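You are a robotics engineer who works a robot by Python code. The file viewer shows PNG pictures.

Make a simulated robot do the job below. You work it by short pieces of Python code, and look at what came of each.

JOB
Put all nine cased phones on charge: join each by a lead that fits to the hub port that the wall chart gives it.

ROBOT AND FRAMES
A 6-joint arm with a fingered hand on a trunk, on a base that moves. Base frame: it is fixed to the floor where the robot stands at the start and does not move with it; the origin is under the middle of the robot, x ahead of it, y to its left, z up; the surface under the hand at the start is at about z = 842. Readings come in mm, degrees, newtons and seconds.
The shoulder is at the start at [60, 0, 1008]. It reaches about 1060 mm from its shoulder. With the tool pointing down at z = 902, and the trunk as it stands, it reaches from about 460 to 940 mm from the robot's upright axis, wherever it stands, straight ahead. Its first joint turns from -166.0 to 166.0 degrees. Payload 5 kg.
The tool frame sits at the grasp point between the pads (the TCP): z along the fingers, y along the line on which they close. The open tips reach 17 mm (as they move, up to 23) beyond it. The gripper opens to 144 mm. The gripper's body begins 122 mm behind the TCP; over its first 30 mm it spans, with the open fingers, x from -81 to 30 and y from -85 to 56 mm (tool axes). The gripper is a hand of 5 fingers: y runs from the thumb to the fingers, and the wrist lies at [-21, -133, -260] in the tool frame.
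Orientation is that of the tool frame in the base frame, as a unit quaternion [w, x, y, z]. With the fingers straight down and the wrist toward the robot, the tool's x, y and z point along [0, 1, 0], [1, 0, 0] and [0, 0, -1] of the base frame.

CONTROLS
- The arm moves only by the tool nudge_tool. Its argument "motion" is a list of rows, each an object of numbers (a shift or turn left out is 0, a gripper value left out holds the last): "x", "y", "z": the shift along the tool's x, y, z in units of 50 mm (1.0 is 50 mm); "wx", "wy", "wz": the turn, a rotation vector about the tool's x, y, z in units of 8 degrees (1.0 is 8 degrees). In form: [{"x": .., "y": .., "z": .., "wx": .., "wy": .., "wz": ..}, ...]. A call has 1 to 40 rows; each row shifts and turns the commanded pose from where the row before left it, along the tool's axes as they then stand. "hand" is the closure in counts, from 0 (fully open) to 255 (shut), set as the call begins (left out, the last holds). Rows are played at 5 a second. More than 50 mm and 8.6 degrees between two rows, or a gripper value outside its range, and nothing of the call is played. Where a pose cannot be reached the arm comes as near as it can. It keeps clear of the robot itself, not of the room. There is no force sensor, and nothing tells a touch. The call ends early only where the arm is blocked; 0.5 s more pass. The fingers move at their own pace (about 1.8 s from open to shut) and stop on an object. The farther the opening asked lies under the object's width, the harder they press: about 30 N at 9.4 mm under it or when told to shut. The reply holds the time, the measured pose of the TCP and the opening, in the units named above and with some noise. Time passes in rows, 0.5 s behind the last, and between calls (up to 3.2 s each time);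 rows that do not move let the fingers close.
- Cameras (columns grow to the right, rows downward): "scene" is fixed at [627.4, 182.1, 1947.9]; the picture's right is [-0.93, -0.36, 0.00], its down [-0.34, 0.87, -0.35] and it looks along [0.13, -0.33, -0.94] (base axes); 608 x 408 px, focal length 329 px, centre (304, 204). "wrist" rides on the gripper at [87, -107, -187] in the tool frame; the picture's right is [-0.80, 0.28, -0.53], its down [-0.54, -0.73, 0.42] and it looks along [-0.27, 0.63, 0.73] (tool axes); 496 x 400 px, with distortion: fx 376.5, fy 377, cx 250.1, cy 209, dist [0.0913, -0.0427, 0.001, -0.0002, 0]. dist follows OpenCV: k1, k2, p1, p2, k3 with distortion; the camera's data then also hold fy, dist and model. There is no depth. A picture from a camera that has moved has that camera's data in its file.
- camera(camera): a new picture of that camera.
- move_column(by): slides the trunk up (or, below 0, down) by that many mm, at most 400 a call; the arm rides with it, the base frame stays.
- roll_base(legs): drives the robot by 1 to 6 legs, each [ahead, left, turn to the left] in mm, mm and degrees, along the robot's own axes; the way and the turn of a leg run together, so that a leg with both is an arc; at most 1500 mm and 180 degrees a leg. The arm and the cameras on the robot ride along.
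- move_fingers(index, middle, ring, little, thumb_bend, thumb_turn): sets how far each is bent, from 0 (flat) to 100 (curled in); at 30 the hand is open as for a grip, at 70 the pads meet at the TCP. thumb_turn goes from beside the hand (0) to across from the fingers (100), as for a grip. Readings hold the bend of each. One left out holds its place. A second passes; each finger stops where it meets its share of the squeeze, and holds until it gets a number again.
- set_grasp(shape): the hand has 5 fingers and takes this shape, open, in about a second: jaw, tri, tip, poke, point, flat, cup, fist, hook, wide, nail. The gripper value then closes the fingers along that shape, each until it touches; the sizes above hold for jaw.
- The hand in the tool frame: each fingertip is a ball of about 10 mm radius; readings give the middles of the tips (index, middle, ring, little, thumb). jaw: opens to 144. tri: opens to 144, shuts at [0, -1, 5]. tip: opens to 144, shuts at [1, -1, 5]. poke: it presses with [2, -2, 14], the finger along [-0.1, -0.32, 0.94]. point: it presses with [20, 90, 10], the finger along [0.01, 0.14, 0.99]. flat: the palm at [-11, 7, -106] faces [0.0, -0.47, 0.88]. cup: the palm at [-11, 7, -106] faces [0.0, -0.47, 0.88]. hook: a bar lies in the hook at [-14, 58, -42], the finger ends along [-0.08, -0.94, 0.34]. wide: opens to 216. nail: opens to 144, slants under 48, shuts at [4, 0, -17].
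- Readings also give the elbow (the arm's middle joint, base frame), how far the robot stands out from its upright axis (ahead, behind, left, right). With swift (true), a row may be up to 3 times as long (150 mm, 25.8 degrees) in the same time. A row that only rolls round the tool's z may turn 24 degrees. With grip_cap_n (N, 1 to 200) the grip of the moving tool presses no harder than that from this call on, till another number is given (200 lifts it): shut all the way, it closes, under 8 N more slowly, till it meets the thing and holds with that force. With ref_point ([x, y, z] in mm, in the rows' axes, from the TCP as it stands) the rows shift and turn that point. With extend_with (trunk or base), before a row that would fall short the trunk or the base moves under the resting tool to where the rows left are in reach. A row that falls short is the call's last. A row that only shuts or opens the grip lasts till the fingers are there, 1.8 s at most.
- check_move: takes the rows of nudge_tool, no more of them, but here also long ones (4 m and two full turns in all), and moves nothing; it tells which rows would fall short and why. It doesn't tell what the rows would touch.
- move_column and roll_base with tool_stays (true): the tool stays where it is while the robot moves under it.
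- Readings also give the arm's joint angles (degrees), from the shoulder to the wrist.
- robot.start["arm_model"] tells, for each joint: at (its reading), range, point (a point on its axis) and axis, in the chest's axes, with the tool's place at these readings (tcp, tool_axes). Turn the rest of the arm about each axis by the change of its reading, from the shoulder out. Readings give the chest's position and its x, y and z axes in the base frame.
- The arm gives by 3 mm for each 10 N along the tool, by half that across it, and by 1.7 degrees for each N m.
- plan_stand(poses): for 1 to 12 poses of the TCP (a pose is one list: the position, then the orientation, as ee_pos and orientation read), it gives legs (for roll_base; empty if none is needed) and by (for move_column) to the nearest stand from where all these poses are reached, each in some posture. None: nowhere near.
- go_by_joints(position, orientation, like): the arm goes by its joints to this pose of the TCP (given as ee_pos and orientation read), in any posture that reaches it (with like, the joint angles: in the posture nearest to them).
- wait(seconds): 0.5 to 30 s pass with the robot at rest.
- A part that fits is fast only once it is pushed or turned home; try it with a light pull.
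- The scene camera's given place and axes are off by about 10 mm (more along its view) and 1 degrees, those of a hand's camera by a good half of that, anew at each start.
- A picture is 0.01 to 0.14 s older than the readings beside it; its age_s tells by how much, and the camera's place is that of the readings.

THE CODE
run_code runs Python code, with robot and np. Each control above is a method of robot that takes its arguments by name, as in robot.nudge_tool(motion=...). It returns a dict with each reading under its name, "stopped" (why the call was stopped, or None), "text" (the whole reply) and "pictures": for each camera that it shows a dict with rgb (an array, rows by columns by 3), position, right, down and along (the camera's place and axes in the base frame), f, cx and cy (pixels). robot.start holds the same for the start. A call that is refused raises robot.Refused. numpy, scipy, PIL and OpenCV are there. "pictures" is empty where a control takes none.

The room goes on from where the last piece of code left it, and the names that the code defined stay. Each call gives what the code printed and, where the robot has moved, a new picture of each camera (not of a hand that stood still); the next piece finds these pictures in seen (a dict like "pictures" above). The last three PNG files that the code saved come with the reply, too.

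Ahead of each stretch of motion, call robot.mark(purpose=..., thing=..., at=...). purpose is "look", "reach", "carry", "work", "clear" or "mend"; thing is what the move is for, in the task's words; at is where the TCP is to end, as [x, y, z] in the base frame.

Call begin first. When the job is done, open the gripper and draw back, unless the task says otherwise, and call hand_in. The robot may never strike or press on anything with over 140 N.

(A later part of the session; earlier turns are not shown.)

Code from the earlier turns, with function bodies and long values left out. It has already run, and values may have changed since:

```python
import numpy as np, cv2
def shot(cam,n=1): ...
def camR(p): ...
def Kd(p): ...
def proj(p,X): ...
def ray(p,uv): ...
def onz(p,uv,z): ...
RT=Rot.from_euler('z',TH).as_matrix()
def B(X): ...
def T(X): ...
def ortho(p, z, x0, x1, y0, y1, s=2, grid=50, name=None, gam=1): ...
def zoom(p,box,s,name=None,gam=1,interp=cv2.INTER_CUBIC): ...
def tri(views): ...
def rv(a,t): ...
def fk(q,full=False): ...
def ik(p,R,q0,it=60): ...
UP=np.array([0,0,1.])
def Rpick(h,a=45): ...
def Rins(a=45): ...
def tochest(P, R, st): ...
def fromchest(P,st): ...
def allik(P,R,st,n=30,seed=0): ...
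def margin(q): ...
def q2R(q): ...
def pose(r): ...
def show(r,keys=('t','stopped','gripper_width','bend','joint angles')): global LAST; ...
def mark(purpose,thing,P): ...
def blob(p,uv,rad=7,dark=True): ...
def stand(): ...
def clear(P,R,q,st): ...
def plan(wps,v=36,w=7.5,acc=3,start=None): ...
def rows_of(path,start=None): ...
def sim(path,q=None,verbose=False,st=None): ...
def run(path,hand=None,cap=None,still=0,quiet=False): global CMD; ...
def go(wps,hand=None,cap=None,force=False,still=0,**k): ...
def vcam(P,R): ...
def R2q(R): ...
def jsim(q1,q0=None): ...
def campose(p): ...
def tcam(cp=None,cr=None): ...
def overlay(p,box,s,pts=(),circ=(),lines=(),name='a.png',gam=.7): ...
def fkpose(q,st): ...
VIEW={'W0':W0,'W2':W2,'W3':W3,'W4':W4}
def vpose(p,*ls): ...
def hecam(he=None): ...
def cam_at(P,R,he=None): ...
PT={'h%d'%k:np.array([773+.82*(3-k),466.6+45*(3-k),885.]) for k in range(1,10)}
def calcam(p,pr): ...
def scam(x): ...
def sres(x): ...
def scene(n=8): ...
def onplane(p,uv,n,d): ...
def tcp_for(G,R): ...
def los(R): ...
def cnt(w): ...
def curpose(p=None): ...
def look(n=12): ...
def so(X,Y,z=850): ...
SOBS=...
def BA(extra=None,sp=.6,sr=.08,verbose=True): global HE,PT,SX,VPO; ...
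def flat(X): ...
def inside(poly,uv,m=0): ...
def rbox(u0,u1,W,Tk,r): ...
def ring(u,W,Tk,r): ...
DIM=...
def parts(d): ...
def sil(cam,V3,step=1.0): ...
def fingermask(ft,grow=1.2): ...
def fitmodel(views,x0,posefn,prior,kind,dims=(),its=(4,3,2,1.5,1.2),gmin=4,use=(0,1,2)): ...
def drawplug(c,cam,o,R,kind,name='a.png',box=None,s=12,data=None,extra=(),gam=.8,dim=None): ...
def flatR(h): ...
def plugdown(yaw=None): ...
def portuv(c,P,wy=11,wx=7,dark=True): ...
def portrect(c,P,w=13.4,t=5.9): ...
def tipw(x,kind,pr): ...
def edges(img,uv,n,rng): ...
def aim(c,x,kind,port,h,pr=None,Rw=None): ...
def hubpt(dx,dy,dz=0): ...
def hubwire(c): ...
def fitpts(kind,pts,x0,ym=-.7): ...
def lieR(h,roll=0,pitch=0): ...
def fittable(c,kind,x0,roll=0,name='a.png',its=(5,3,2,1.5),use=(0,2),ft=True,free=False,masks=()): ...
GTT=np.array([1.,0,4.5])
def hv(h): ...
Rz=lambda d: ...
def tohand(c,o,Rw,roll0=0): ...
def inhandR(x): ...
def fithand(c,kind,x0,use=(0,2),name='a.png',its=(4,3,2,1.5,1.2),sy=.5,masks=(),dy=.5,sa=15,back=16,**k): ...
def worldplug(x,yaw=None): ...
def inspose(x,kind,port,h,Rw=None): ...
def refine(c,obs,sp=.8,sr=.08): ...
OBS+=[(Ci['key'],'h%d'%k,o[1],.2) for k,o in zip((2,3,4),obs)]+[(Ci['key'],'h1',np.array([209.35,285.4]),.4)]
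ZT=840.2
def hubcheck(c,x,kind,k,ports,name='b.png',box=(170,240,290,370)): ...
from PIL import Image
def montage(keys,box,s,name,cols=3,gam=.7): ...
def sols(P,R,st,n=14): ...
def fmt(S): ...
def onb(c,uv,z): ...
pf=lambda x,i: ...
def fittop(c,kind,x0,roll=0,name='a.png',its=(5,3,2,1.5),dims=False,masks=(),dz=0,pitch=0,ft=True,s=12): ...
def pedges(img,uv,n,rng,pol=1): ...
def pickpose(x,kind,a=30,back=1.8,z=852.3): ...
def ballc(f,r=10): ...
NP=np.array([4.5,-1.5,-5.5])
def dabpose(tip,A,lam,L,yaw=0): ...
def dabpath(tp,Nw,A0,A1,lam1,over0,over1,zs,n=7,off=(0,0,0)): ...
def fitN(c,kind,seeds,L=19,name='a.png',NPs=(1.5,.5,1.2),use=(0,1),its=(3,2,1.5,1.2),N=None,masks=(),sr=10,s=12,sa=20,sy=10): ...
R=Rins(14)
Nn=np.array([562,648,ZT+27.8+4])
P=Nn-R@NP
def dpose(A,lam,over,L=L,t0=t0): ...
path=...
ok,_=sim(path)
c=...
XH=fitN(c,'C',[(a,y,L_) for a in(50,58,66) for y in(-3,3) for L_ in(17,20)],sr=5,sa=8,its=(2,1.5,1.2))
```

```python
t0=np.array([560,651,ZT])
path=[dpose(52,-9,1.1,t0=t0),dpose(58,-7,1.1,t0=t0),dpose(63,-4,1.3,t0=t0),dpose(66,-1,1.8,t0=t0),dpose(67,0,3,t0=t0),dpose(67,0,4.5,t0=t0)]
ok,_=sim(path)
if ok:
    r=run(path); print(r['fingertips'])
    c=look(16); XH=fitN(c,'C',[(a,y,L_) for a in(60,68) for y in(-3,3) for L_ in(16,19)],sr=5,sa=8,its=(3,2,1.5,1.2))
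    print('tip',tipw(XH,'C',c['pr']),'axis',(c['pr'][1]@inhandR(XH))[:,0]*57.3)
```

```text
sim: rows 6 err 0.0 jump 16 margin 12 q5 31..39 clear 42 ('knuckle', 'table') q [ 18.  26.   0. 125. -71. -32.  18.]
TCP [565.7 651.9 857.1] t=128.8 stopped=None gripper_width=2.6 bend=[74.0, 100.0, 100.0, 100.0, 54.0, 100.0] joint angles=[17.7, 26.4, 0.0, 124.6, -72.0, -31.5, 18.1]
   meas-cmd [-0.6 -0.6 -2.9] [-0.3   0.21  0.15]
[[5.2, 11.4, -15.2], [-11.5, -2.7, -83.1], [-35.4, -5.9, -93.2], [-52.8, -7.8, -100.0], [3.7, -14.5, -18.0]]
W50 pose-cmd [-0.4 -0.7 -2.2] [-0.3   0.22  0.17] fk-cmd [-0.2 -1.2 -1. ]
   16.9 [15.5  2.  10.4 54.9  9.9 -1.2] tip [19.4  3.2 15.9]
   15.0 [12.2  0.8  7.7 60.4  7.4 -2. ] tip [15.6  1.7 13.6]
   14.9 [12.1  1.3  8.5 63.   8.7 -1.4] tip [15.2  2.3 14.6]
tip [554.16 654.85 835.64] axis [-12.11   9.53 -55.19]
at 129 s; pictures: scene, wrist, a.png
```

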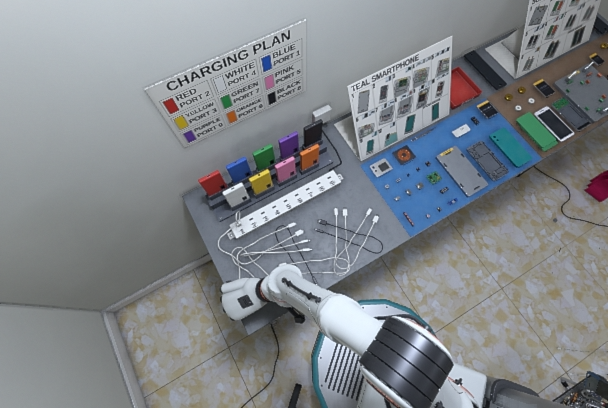

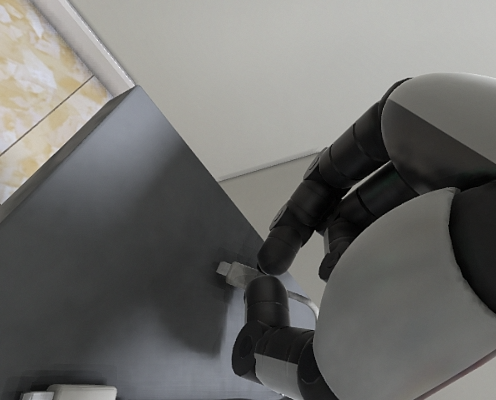

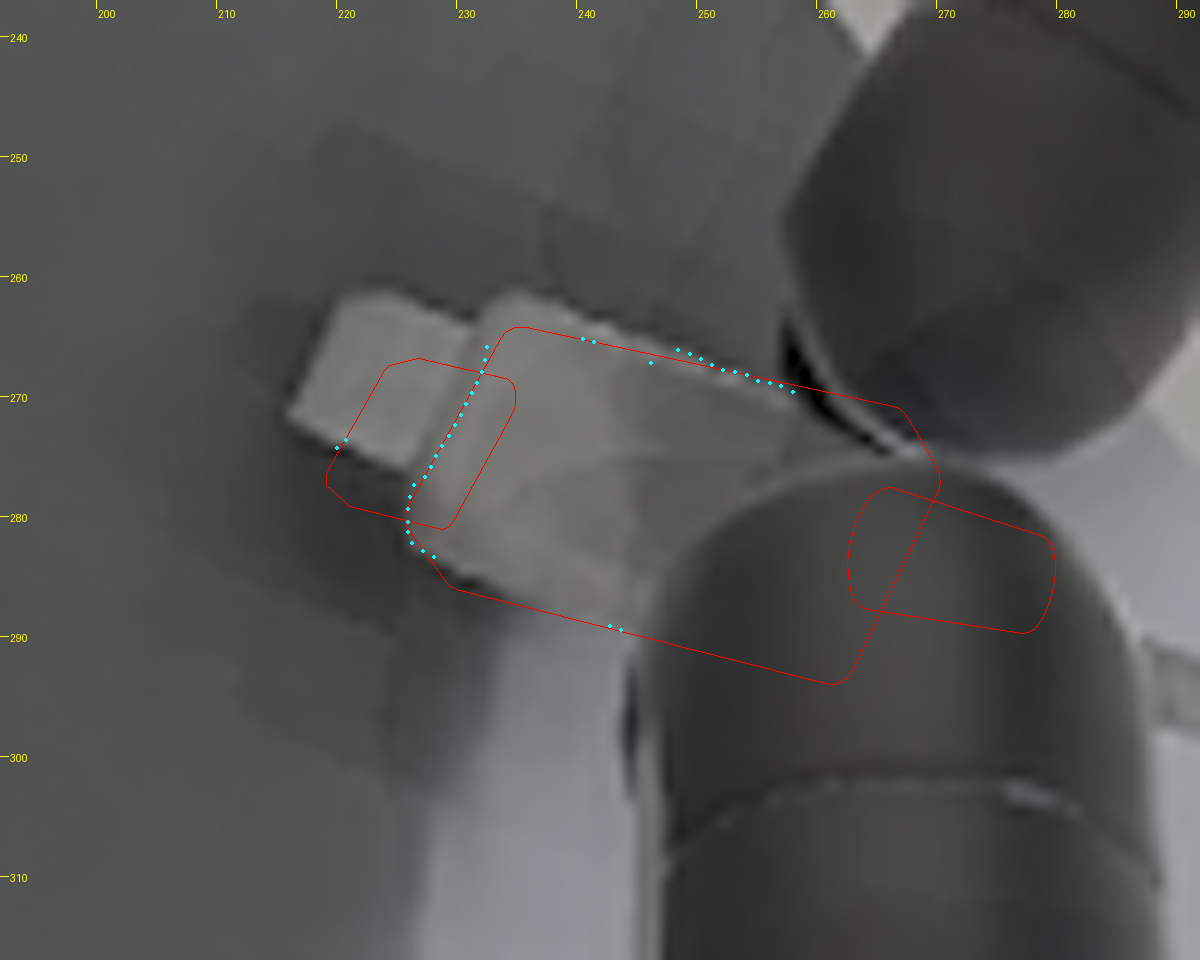

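```python
XH=fitN(c,'C',[(a,y,L_) for a in(25,33,42) for y in(0,6) for L_ in(18,21)],sr=5,sa=8,its=(3,2,1.5,1.2))
print('tip',tipw(XH,'C',c['pr']),'axis',(c['pr'][1]@inhandR(XH))[:,0]*57.3)
s=scene(24); ortho(s,843,440,880,330,720,s=3.2,name='b.png',grid=50)
print([k for k in VIEW])
```

```text
53.9 [19.3  0.4  5.  31.1  6.5  1.9] tip [25.2  1.2  8.6]
   53.8 [19.3  0.5  5.1 31.5  6.8  1.6] tip [25.1  1.3  8.7]
   53.7 [19.4  0.3  4.9 30.5  6.3  2. ] tip [25.3  1.1  8.4]
tip [545.96 652.81 840.18] axis [-33.56   6.19 -46.03]
['W0', 'W2', 'W3', 'W4', 'W5', 'W6', 'W7', 'W8', 'W9', 'W10', 'W11', 'W12', 'W13', 'W14', 'W15', 'W16', 'W17', 'W18', 'W19', 'W20', 'W21', 'W22', 'W23', 'W24', 'W25', 'W26', 'W27', 'W28', 'W29', 'W30', 'W31', 'W32', 'W33', 'W34', 'W35', 'W36', 'W37', 'W38', 'W39', 'W40', 'W41', 'W42', 'W43', 'W44', 'W45', 'W46', 'W47', 'W48', 'W49', 'W50']
at 129 s; pictures: a.png, b.png
```

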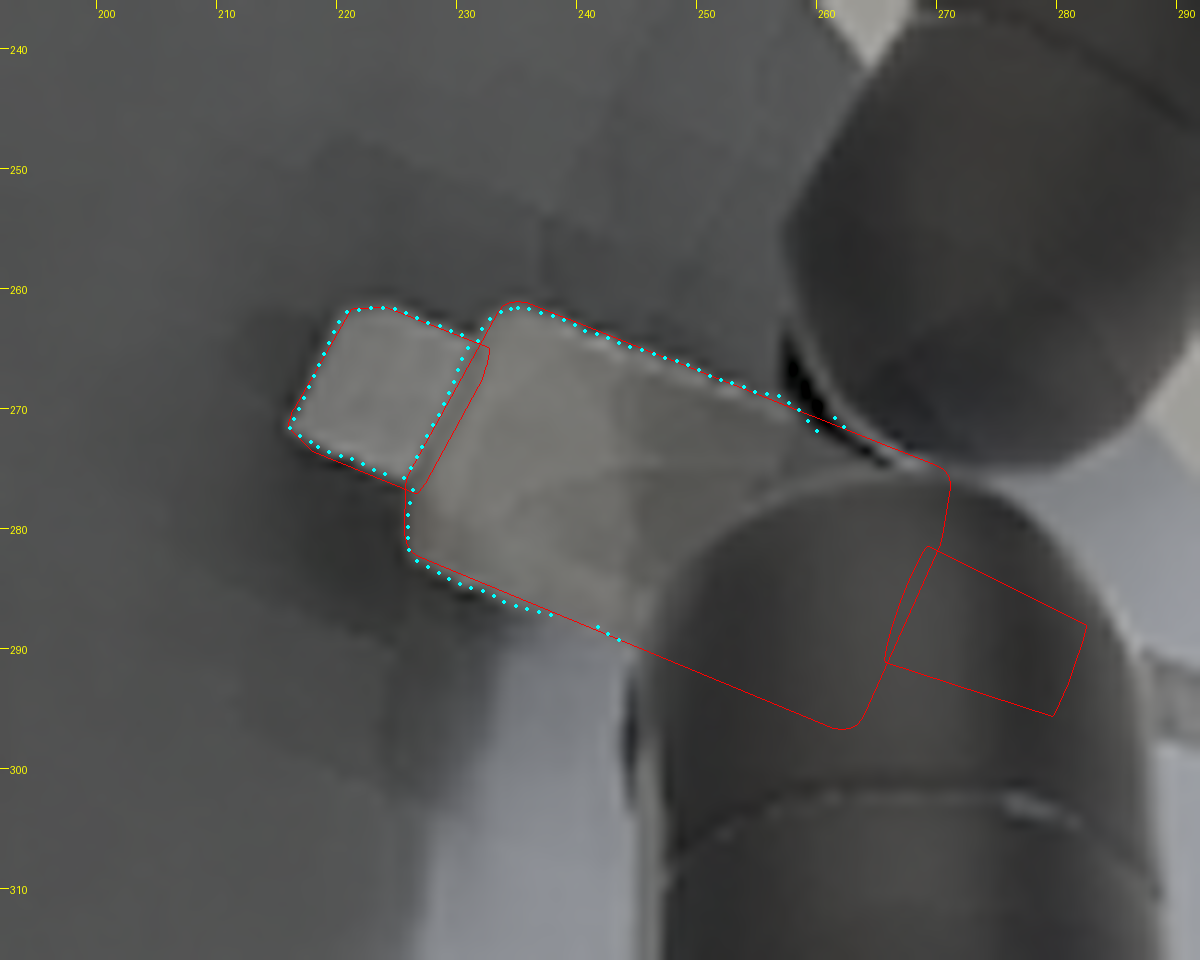

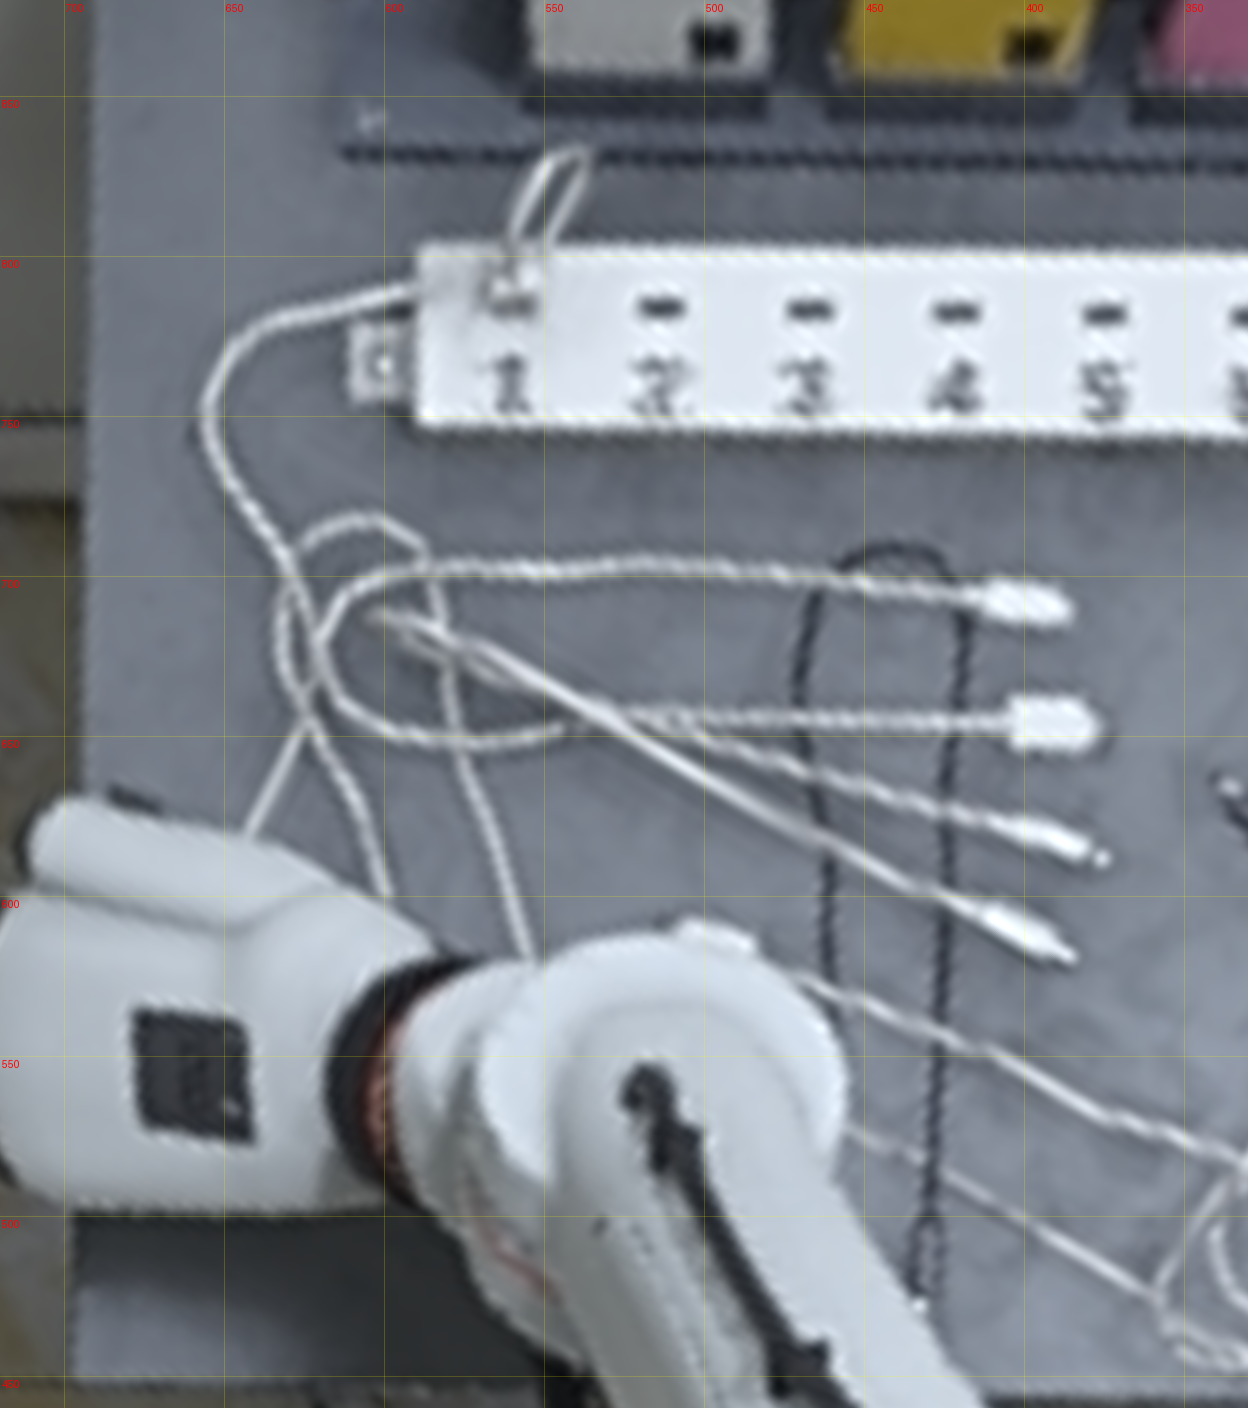

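```python
def posN(N,R): return np.array(N,float)-R@NP,R
PT['blue']=np.array([907.,470,1028])
wps=[posN((565,640,900),Rins(67)),posN((660,560,1000),Rins(64)),posN((790,480,1075),Rins(62)),posN((895,455,1092),Rins(60))]
path=plan(wps,v=24,w=5); ok,_=sim(path)
mark('carry','phone plug to the blue phone',wps[-1][0])
if ok:
    r=run(path); print(r['fingertips'])
    c=look(24); Cp1=c; zoom(c,(0,0,496,400),2.5,'b.png',gam=.75)
    XH=fitN(c,'C',[(a,y,L_) for a in(15,30,45) for y in(-8,0,8) for L_ in(19,)],sr=5,sa=12)
```

```text
sim: rows 23 err 0.0 jump 7 margin 22 q5 32..73 clear 51 ('knuckle', 'table') q [  42.   49.    0.   50. -115.  -73.   82.]
TCP [ 904.3  456.8 1088.4] t=133.9 stopped=None gripper_width=0.1 bend=[75.0, 100.0, 100.0, 100.0, 57.0, 100.0] joint angles=[42.2, 49.3, 0.0, 49.2, -114.8, -74.1, 82.4]
   meas-cmd [ 2.7  0.3 -1.1] [-0.2   0.39  0.21]
[[6.2, 6.5, -15.8], [-11.5, -2.7, -83.1], [-35.4, -5.9, -93.2], [-53.1, -8.3, -100.2], [3.2, -8.6, -19.2]]
W51 pose-cmd [ 2.2  0.1 -1. ] [-0.2   0.4   0.13] fk-cmd [ 0.5 -0.6  1.2]
numpy/_core/fromnumeric.py:3860: RuntimeWarning: Mean of empty slice.
  return _methods._mean(a, axis=axis, dtype=dtype,
numpy/_core/_methods.py:144: RuntimeWarning: invalid value encountered in scalar divide
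  ret = ret.dtype.type(ret / rcount)
   0.0 [17.8  1.9  7.8 45.   8.1  0. ] tip [22.7  2.9 12.6]
   0.0 [22.9 -0.7 -0.6 14.9  0.1  0. ] tip [29.5 -0.7  1.2]
   0.0 [22.7  1.9 -0.6 15.   8.   0. ] tip [29.3  2.9  1.1]
at 134 s; pictures: scene, wrist, b.png, a.png
```

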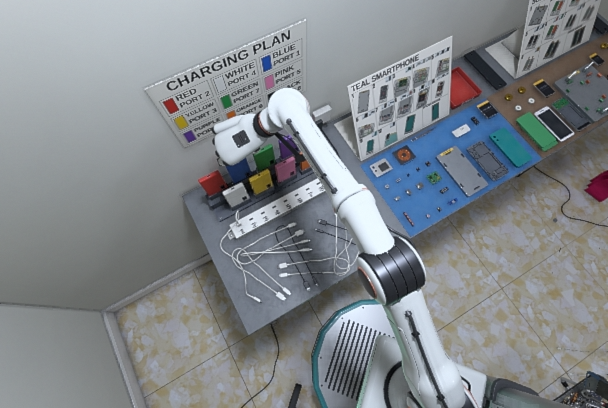

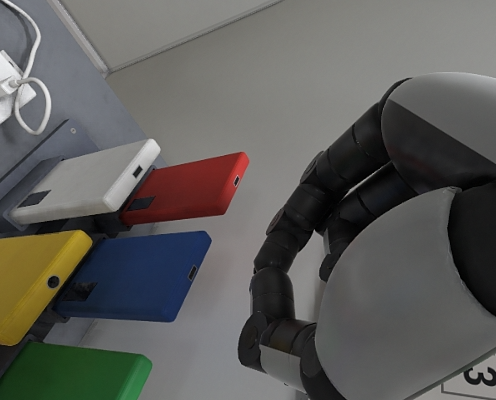

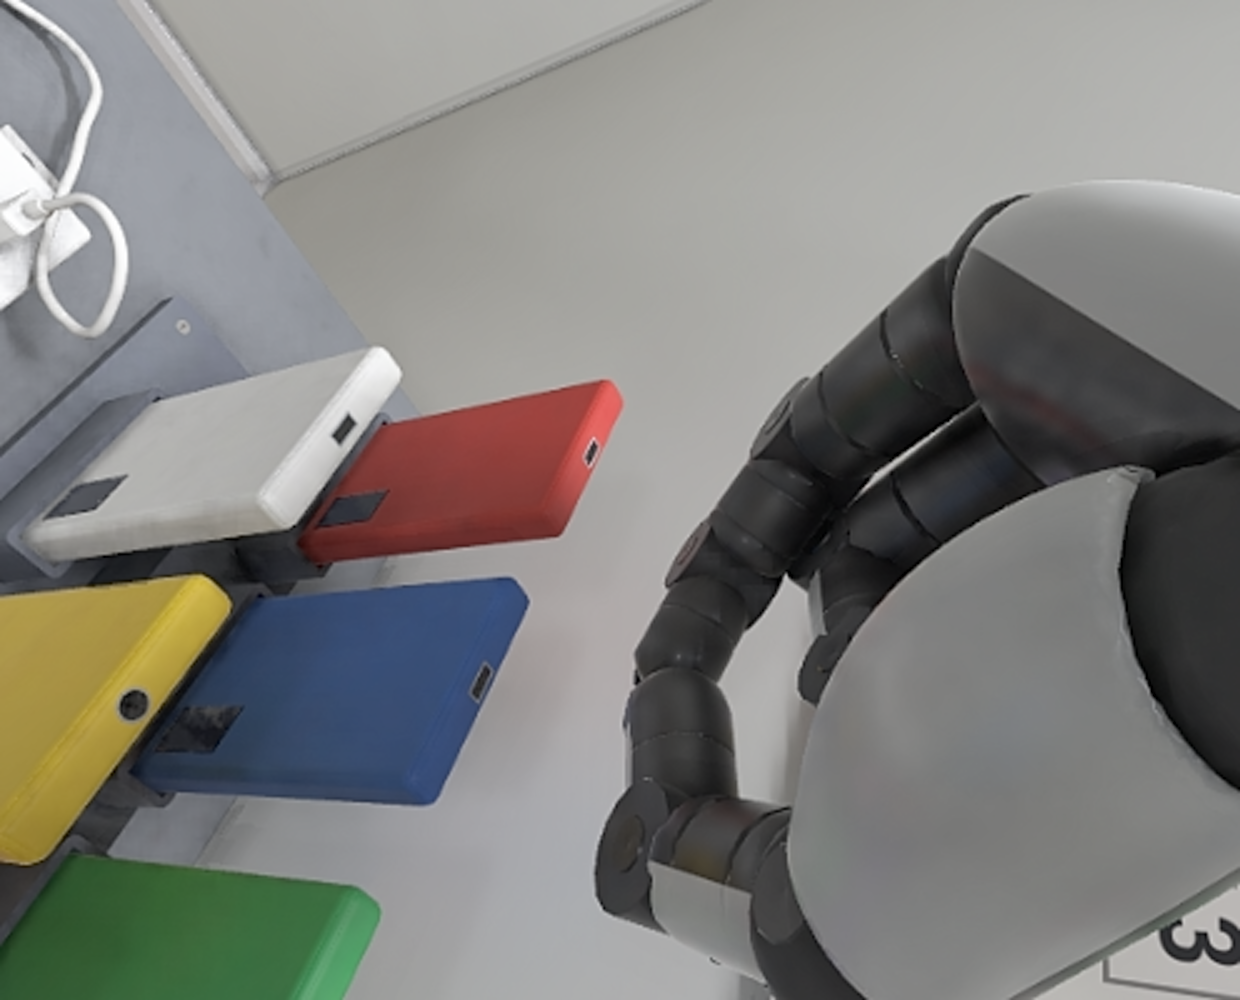

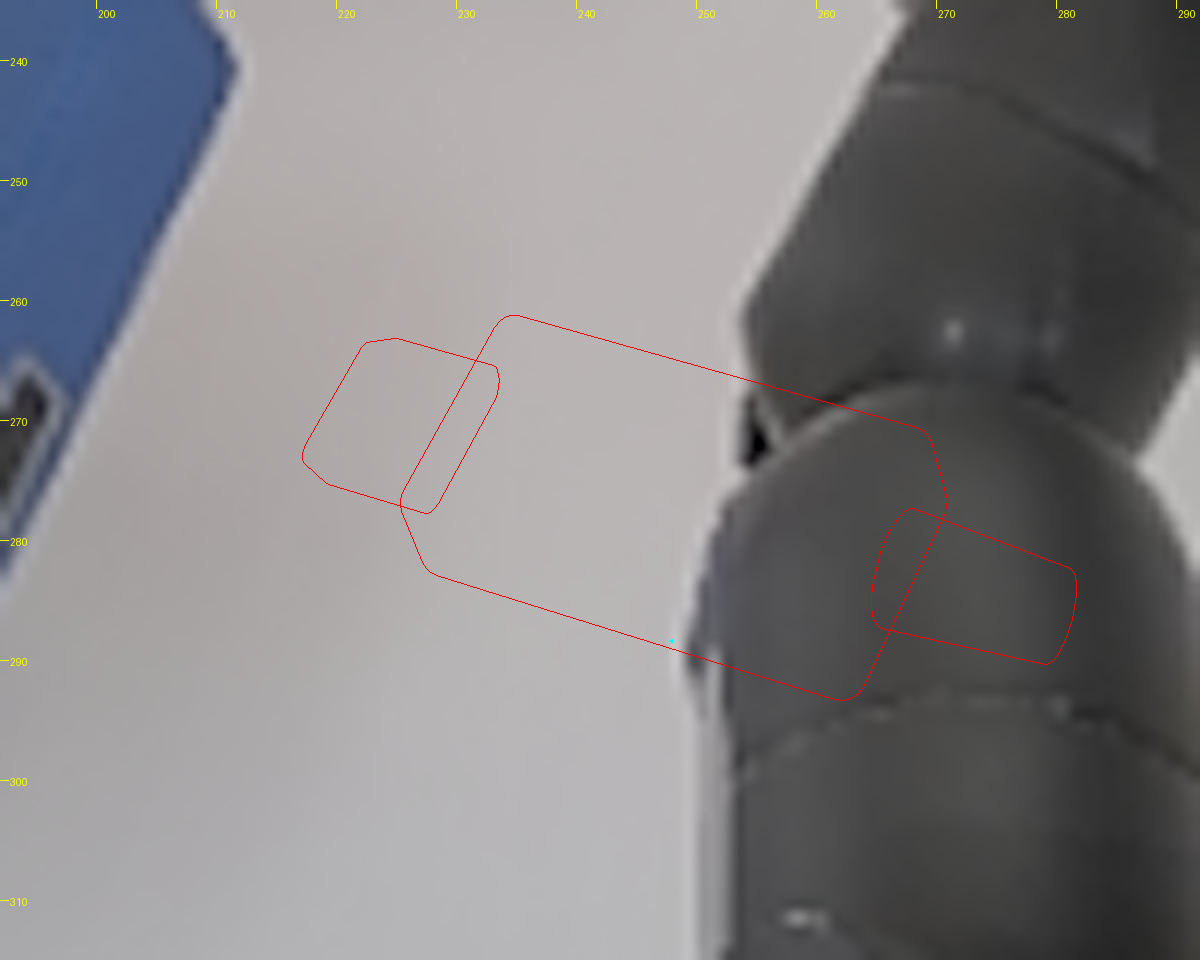

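```python
s=scene(24); ortho(s,844,440,880,80,720,s=2.4,name='a.png',grid=50)
ims=[overlay(Cp1,b,18,name='t.png',gam=.7) for b in[(180,260,205,285),(225,169,250,194),(125,160,150,185),(41,270,66,295)]]
M=Image.new('RGB',(900,900))
for i,im in enumerate(ims): M.paste(im,((i%2)*450,(i//2)*450))
M.save('b.png')
ft=np.array(Cp1['ft']); L=[ballc(ft[0],9.8),ballc(ft[4],11.2)]; L=[l+l[:1] for l in L]
overlay(Cp1,(230,230,310,320),9,lines=L,name='c.png',gam=.55)
```

```text
at 134 s; pictures: t.png, b.png, c.png
```

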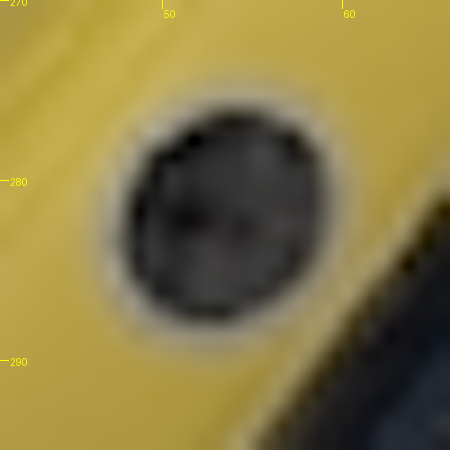

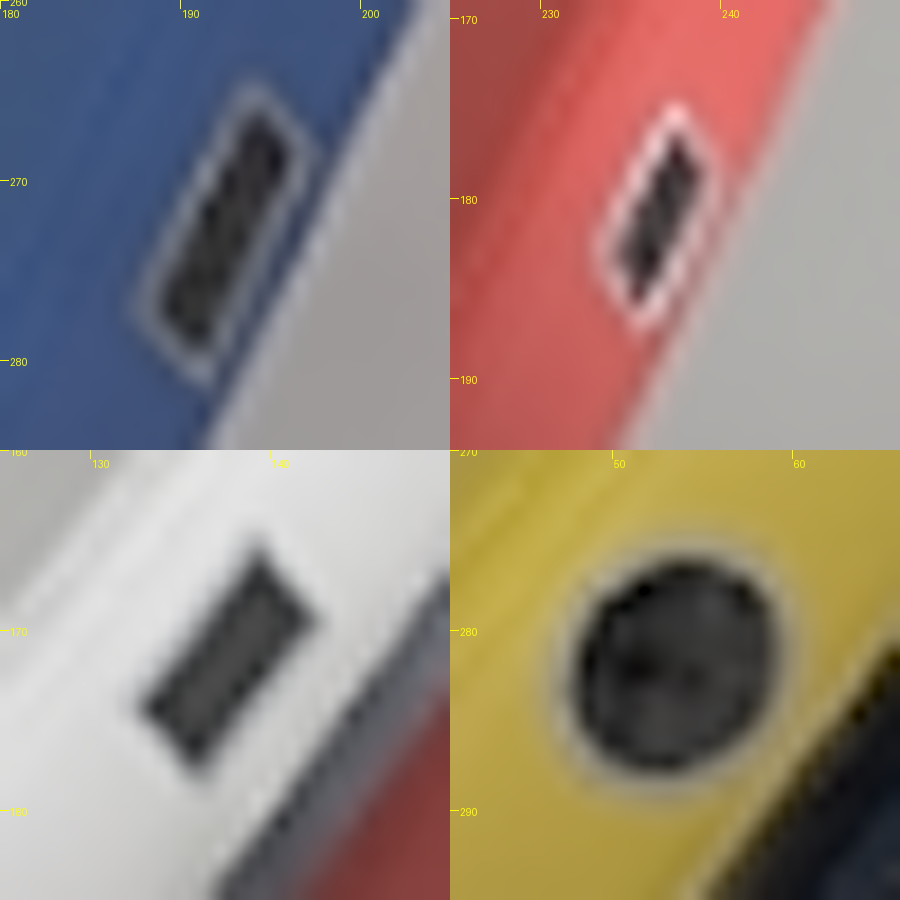

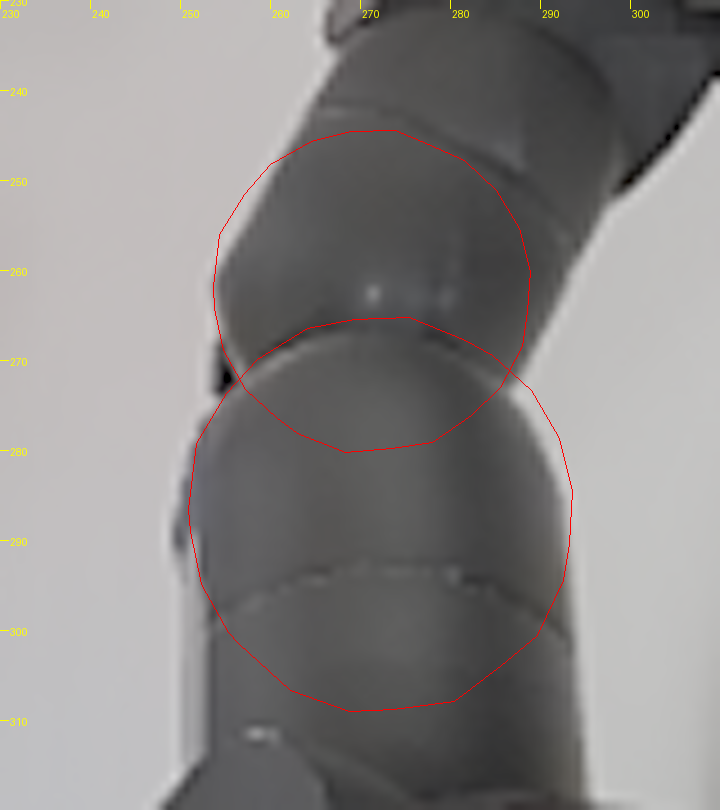

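```python
ortho(s,844,440,880,80,720,s=2.2,name='a.png',grid=50)
overlay(s,(195,105,345,215),9,name='b.png',gam=.8)
print([o for o in OBS if o[1]=='red'],[o for o in SOBS])
for n,uv,z in(('blue',(192.4,272.9),1028.3),('red',(236.5,181.1),1028.3),('white',(137.6,171.6),995),('yellow',(53.5,282),995)): print(n,onb(Cp1,uv,z).round(1),onb(Cp1,uv,z+3).round(1))
for uv in [(194.1,265.6),(196.6,268.7),(191.2,280.1),(188.2,276.9)]: print(onb(Cp1,uv,1028.3).round(1))
```

```text
[('W2', 'red', array([316.1,  58.3]), 0.4), ('W3', 'red', array([443.9,  46.8]), 0.4)] [('h1', array([239.44, 225.46]), 0.2), ('h2', array([251.36, 219.4 ]), 0.2), ('h3', array([262.86, 212.96]), 0.2), ('h4', array([274.15, 207.  ]), 0.2), ('h5', array([285.5 , 200.95]), 0.2), ('h6', array([296.67, 195.01]), 0.2), ('h7', array([307.99, 189.6 ]), 0.2), ('h8', array([318.64, 183.65]), 0.2), ('h9', array([329.22, 177.72]), 0.2), ('L6A', array([283.14, 265.73]), 0.5), ('L6s', array([283.58, 275.17]), 0.5), ('red', array([208.64, 175.91]), 0.5), ('L7s', array([336.27, 211.75]), 0.5), ('L1A', array([250.71, 316.26]), 0.4), ('L2A', array([277.6 , 296.97]), 0.5), ('L2s', array([286.37, 290.88]), 0.5), ('corner', array([248.5 , 334.33]), 0.5)]
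blue [ 908.4  469.6 1028.3] [ 905.5  467.5 1031.3]
red [ 909.7  563.4 1028.3] [ 906.8  559.6 1031.3]
white [849.6 515.4 995. ] [848.1 513.  998. ]
yellow [848.3 422.7 995. ] [846.8 421.7 998. ]
[ 906.9  474.6 1028.3]
[ 910.3  474.4 1028.3]
[ 910.3  465.1 1028.3]
[ 906.4  465.  1028.3]
at 134 s; pictures: a.png, b.png
```

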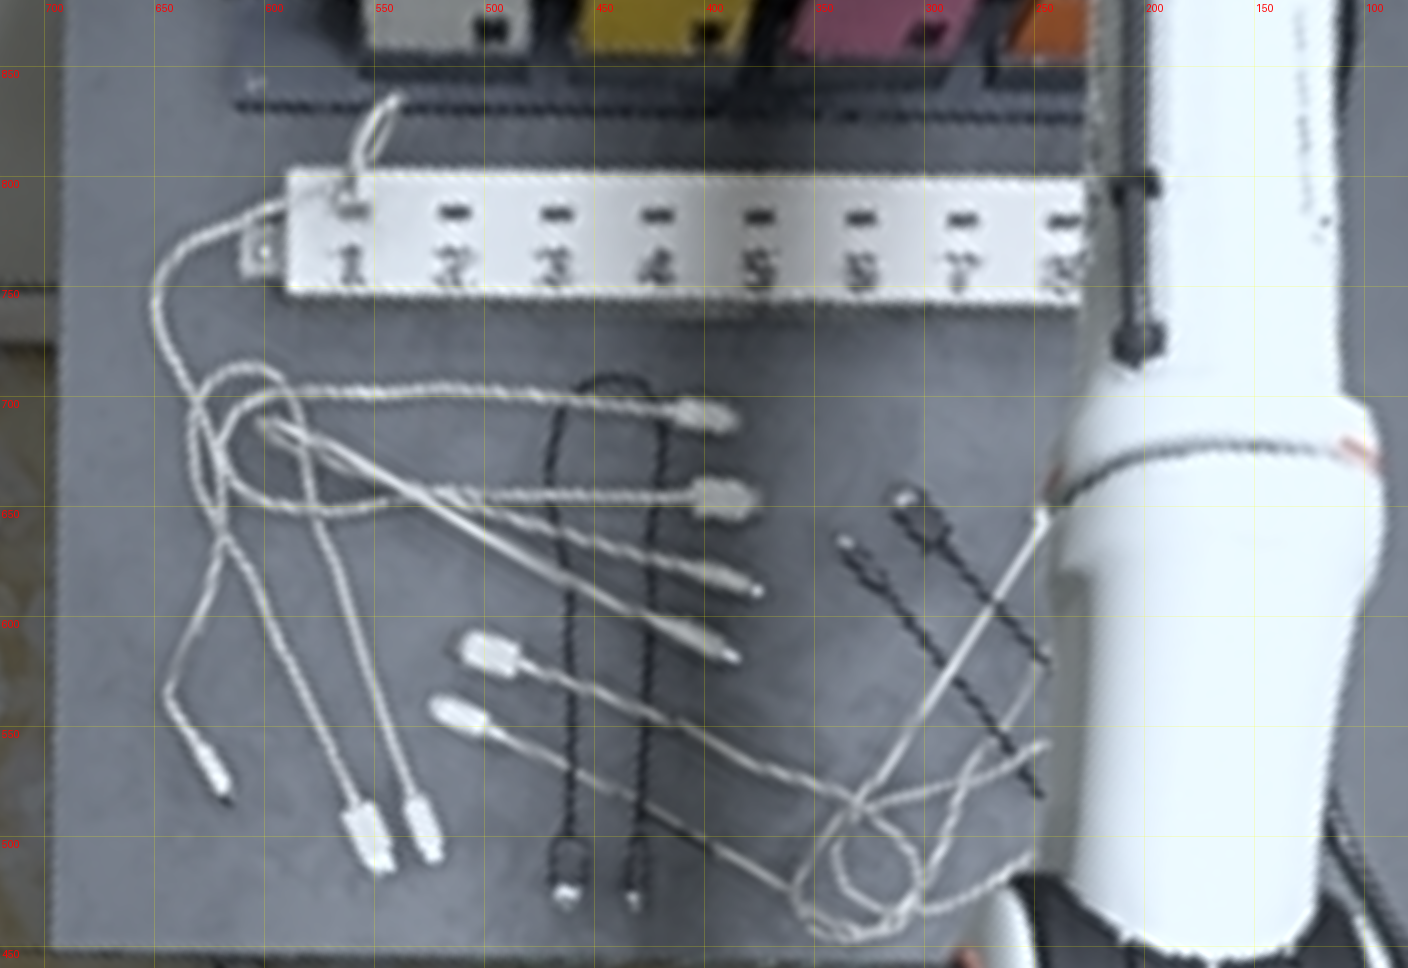

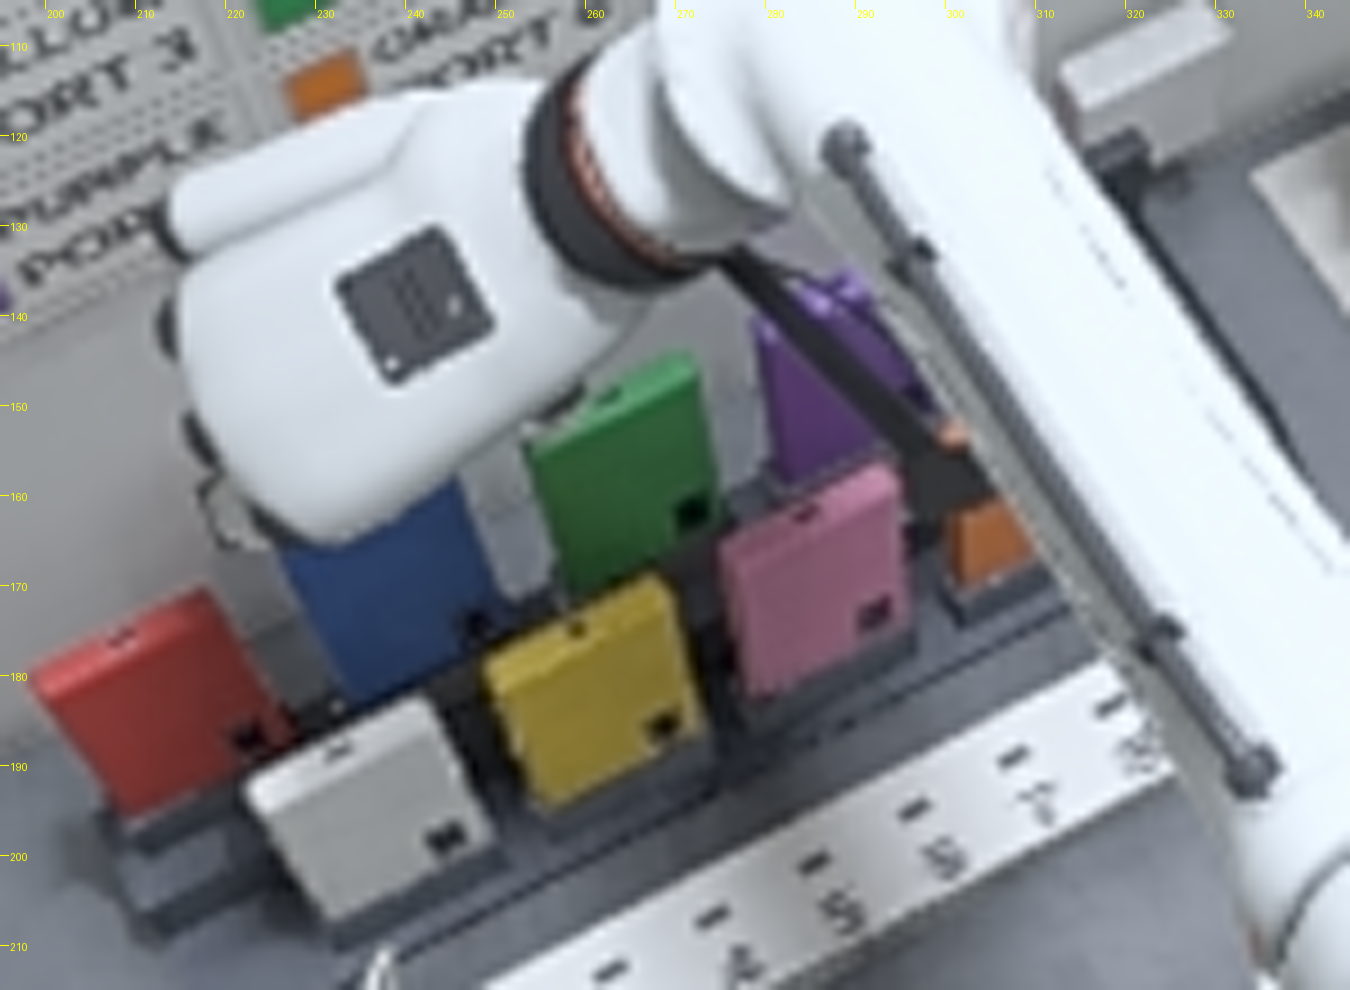

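```python
OBS+= [('W51','blue',np.array([192.4,272.9]),.2),('W51','red',np.array([236.5,181.1]),.2),('W51','white',np.array([137.6,171.6]),.2),('W51','yellow',np.array([53.5,282.]),.2)]
PT['blue']=np.array([908.4,469.6,1028.3]); PT['white']=np.array([849.6,515.4,995.]); PT['yellow']=np.array([848.3,422.7,995.])
GT=GTT
R1=Rpick(-148,40); G=np.array([532,625,852.]); Pv=tcp_for(G,R1)+los(R1)*50
path=plan([((780,500,1070),Rins(80)),((620,580,965),Rz(18)@Rins(110)),(Pv,R1)],v=28,w=6); ok,q=sim(path); print(Pv)
# check the later insertion pose too
for a in (40,):
    xx=np.array([10,-1,18,a,0,90.]); Ph,Rh=inspose(xx,'C',PT['blue'],10); print(Ph,Rh.round(2)); print(fmt(sols(Ph,Rh,stand(),30)))
```

```text
sim: rows 19 err 0.0 jump 7 margin 26 q5 74..138 clear 54 ('fore', 'front') q [  20.   70.    0.   46.  -99. -138.  140.]
[557.01 612.95 897.52]
[ 909.52  476.94 1064.43] [[ 0.01  1.   -0.01]
 [ 0.64 -0.02 -0.77]
 [-0.77  0.   -0.64]]
[15, 66, 30, 144, -82, -135] m20 c16knuc | [15, 66, 30, -83, 82, -2] m28 c16knuc
at 134 s; pictures: none, as the robot has not moved
```

```python
mark('mend','phone plug of the lead for the blue phone',Pv)
r=robot.set_grasp(shape='tip')
r=run(path,hand=cnt(30))
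c=look(20); Cv=c; overlay(c,(200,215,330,335),9,name='a.png',gam=.7)
```

```text
TCP [557.5 613.1 896.2] t=139.3 stopped=None gripper_width=28.6 bend=[61.0, 93.0, 95.0, 96.0, 62.0, 100.0] joint angles=[20.4, 70.5, 0.0, 45.8, -98.5, -138.0, 140.4]
   meas-cmd [ 0.5  0.1 -1.3] [-0.18  0.27 -0.05]
W52 pose-cmd [ 0.7 -0.9 -0.5] [-0.22  0.2  -0.04] fk-cmd [-0.9 -1.6  0.2]
at 139 s; pictures: scene, wrist, a.png
```

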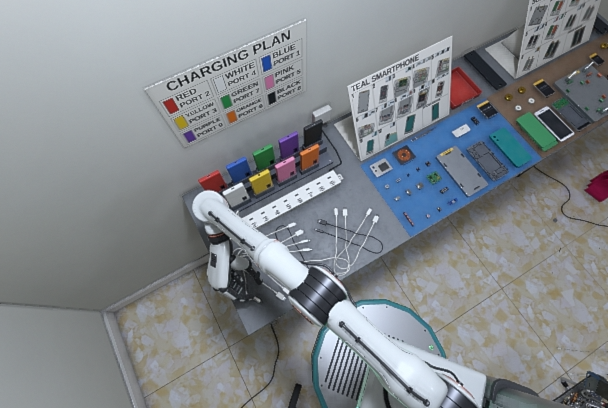

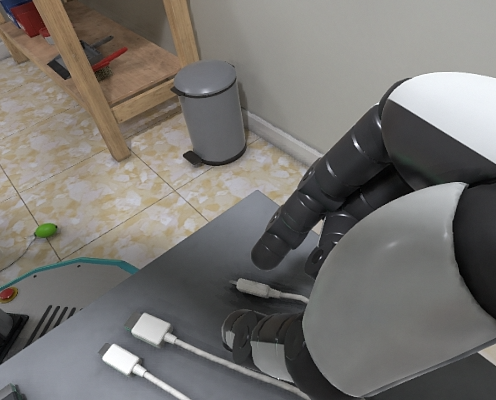

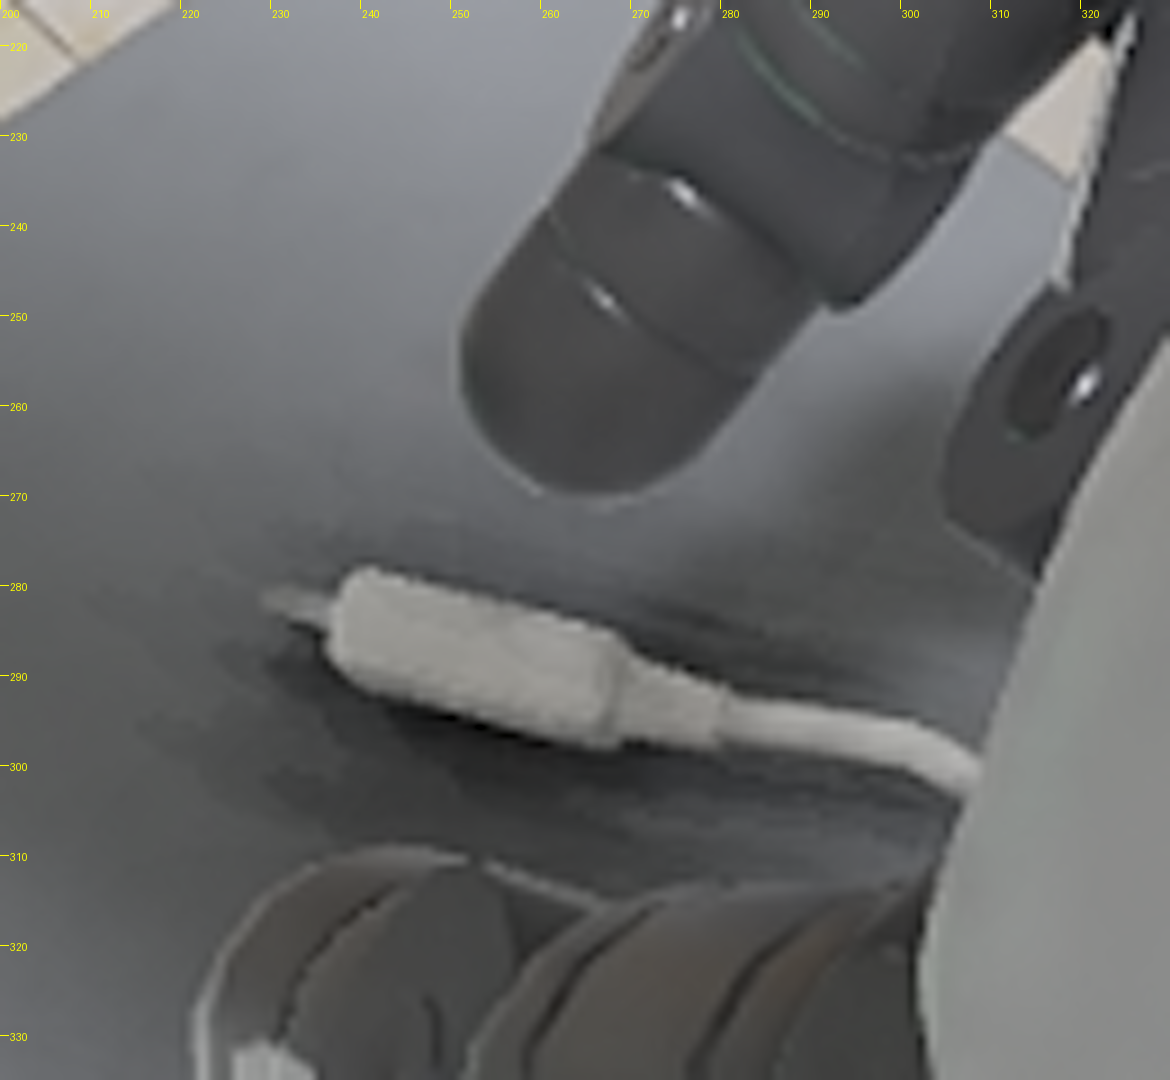

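```python
def fitfree(c,kind,seeds,name='a.png',its=(4,3,2,1.5),use=(0,2),masks=(),sroll=20,spitch=8,s=12,pol=1):
    "plug resting on the bench in any roll and pitch; x=[X,Y,h,roll,pitch] of the front face; height from resting contact"
    d=DIM[kind]; Pp=parts(d); V=np.r_[Pp[0],Pp[1]]; best=[]
    def pose_(x):
        R=lieR(x[2],x[3],x[4]); z=ZT-(V@R.T)[:,2].min(); return np.array([x[0],x[1],z]),R
    pf=lambda x,i:(B(pose_(x)[0]),RT@pose_(x)[1])
    for x0 in seeds:
        x0=np.array(x0,float)
        x,sd,e,data=fitmodel([(c,c['f32'],fingermask(c['ft'],2)+list(masks))],x0,pf,lambda x:(x-x0)/np.array([6,6,15,sroll,spitch]),kind,use=use,its=its)
        sc=0; o,R=pf(x,0)
        for vi,pi,a,b,w,tg,nn,wt in data:
            p=Pp[pi][a]*(1-w[:,None])+Pp[pi][b]*w[:,None]; r_=((proj(c,p@R.T+o)-tg)*nn).sum(1); sc+=(wt*np.exp(-.5*(r_/.4)**2)).sum()
        best.append((sc,x,data,sd))
    best.sort(key=lambda b:-b[0])
    for b in best[:3]: print('  ',round(b[0],1),b[1].round(1),'+-',b[3].round(1))
    sc,x,data,sd=best[0]
    if name: drawplug(c,c,*pf(x,0),kind,name,data=data,s=s)
    return x,pose_(x)
f0=onb(c,(238.5,283.5),ZT+6); f1=onb(c,(268,292),ZT+6); h0=np.degrees(np.arctan2(*(f0-f1)[[1,0]])); print(f0,f1,h0)
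xf,(o,Rw)=fitfree(c,'C',[(f0[0],f0[1],h0,r_,p_) for r_ in(60,90,120) for p_ in(0,-10,10)]); print(o,Rw)
```

```text
[518.59 618.85 846.2 ] [539.09 629.49 846.2 ] -152.58195422920483
   85.1 [ 519.7  618.1 -141.3   78.4   -8.6] +- [0.2 0.2 6.6 0.8 6.1]
   83.4 [ 519.5  618.4 -149.4   78.7   -1.1] +- [0.2 0.2 6.8 0.8 6.3]
   83.4 [ 519.5  618.4 -149.4   78.7   -1.1] +- [0.2 0.2 6.8 0.8 6.3]
[519.75 618.14 847.17] [[-0.86 -0.13  0.49]
 [-0.5   0.16 -0.85]
 [ 0.03 -0.98 -0.2 ]]
at 139 s; pictures: a.png
```

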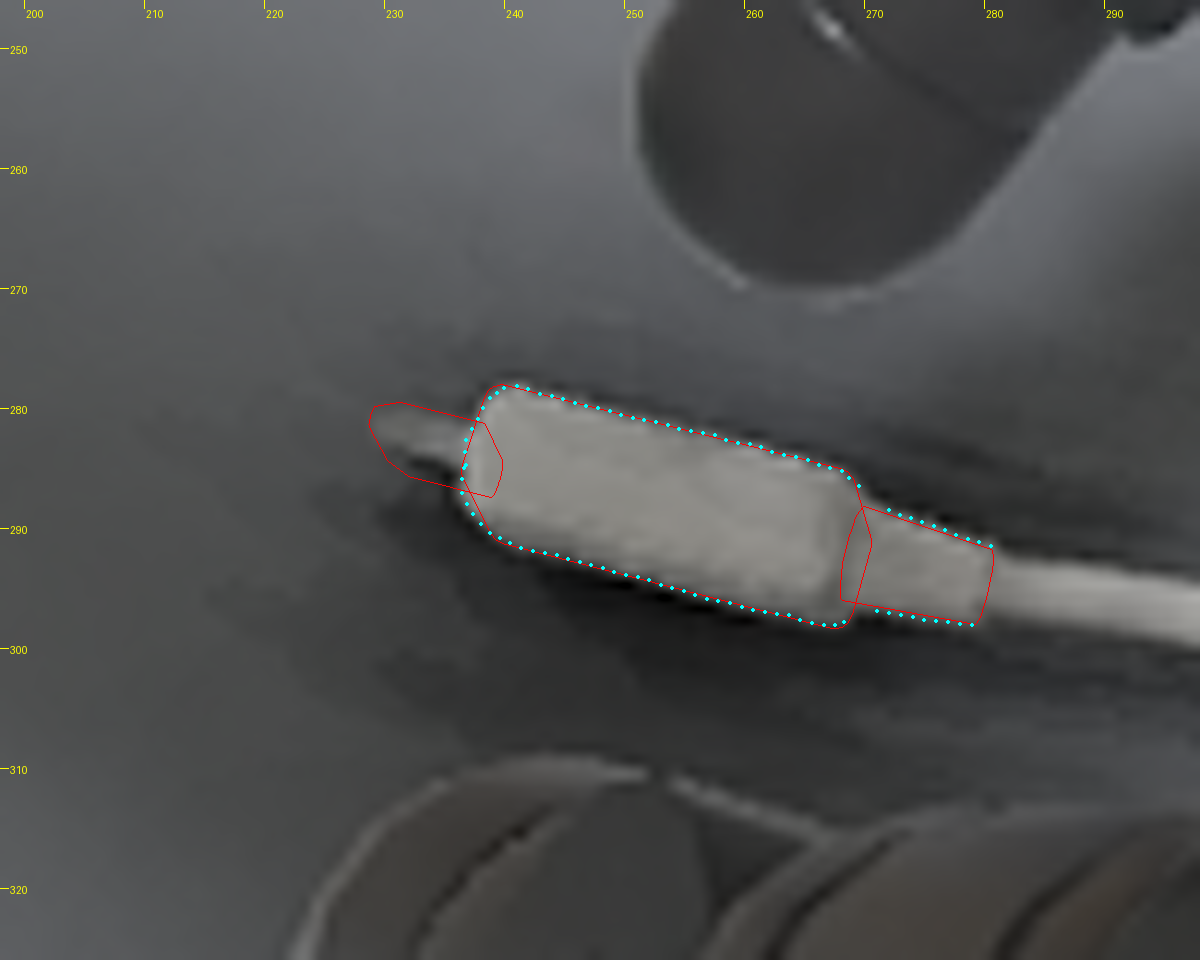

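```python
u=Rw[:,0]; h=np.degrees(np.arctan2(u[1],u[0])); R1=Rpick(h,40)
G=o-u*14.5+np.array([.4,-.6,0]); G[2]=850.6; Pg=tcp_for(G,R1); print(h,G)
mark('mend','phone plug of the lead for the blue phone',Pg)
r=go([(Pg+[0,0,14],R1),(Pg,R1)],hand=cnt(20),v=7,acc=2)
c0=look(12); zoom(c0,(200,225,310,325),6,'a.png',gam=.7); print(r['fingertips'])
r=run([],hand=255,cap=12,still=3); print(r['fingertips'])
c=look(12); zoom(c,(200,225,310,325),6,'b.png',gam=.7)
```

```text
-149.713835326137 [532.66 624.85 850.6 ]
  sim: rows 9 err 0.0 jump 2 margin 27 q5 126..137 clear 12 ('curl', 'table') q [  19.   71.    0.   52. -105. -126.  131.]
TCP [538.3 627.9 857. ] t=141.8 stopped=None gripper_width=20.2 bend=[65.0, 93.0, 95.0, 96.0, 65.0, 100.0] joint angles=[19.2, 71.2, 0.0, 50.7, -104.5, -127.5, 132.7]
   meas-cmd [2.5 1.2 3.6] [-0.41  0.28  0.15]
W53 pose-cmd [2.8 0.4 3.9] [-0.36  0.3   0.11] fk-cmd [ 1.3 -0.2  3.4]
[[0.9, 18.4, 5.3], [-11.3, -4.8, -66.7], [-35.8, -9.3, -78.1], [-52.0, -11.0, -88.4], [1.9, -20.8, 3.9]]
TCP [538.  628.5 856.2] t=142.9 stopped=None gripper_width=0.0 bend=[67.0, 93.0, 95.0, 97.0, 69.0, 100.0] joint angles=[19.3, 71.1, 0.0, 50.9, -104.3, -127.4, 132.6]
   meas-cmd [2.2 1.9 2.8] [-0.12  0.17 -0.04]
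[[1.0, 10.7, 7.2], [-11.0, -4.9, -67.8], [-36.6, -9.5, -78.8], [-52.2, -11.2, -88.5], [3.4, -13.2, 5.3]]
W54 pose-cmd [1.9 0.7 3.9] [-0.1   0.25 -0.04] fk-cmd [1.1 0.1 3.9]
at 143 s; pictures: scene, wrist, a.png, b.png
```

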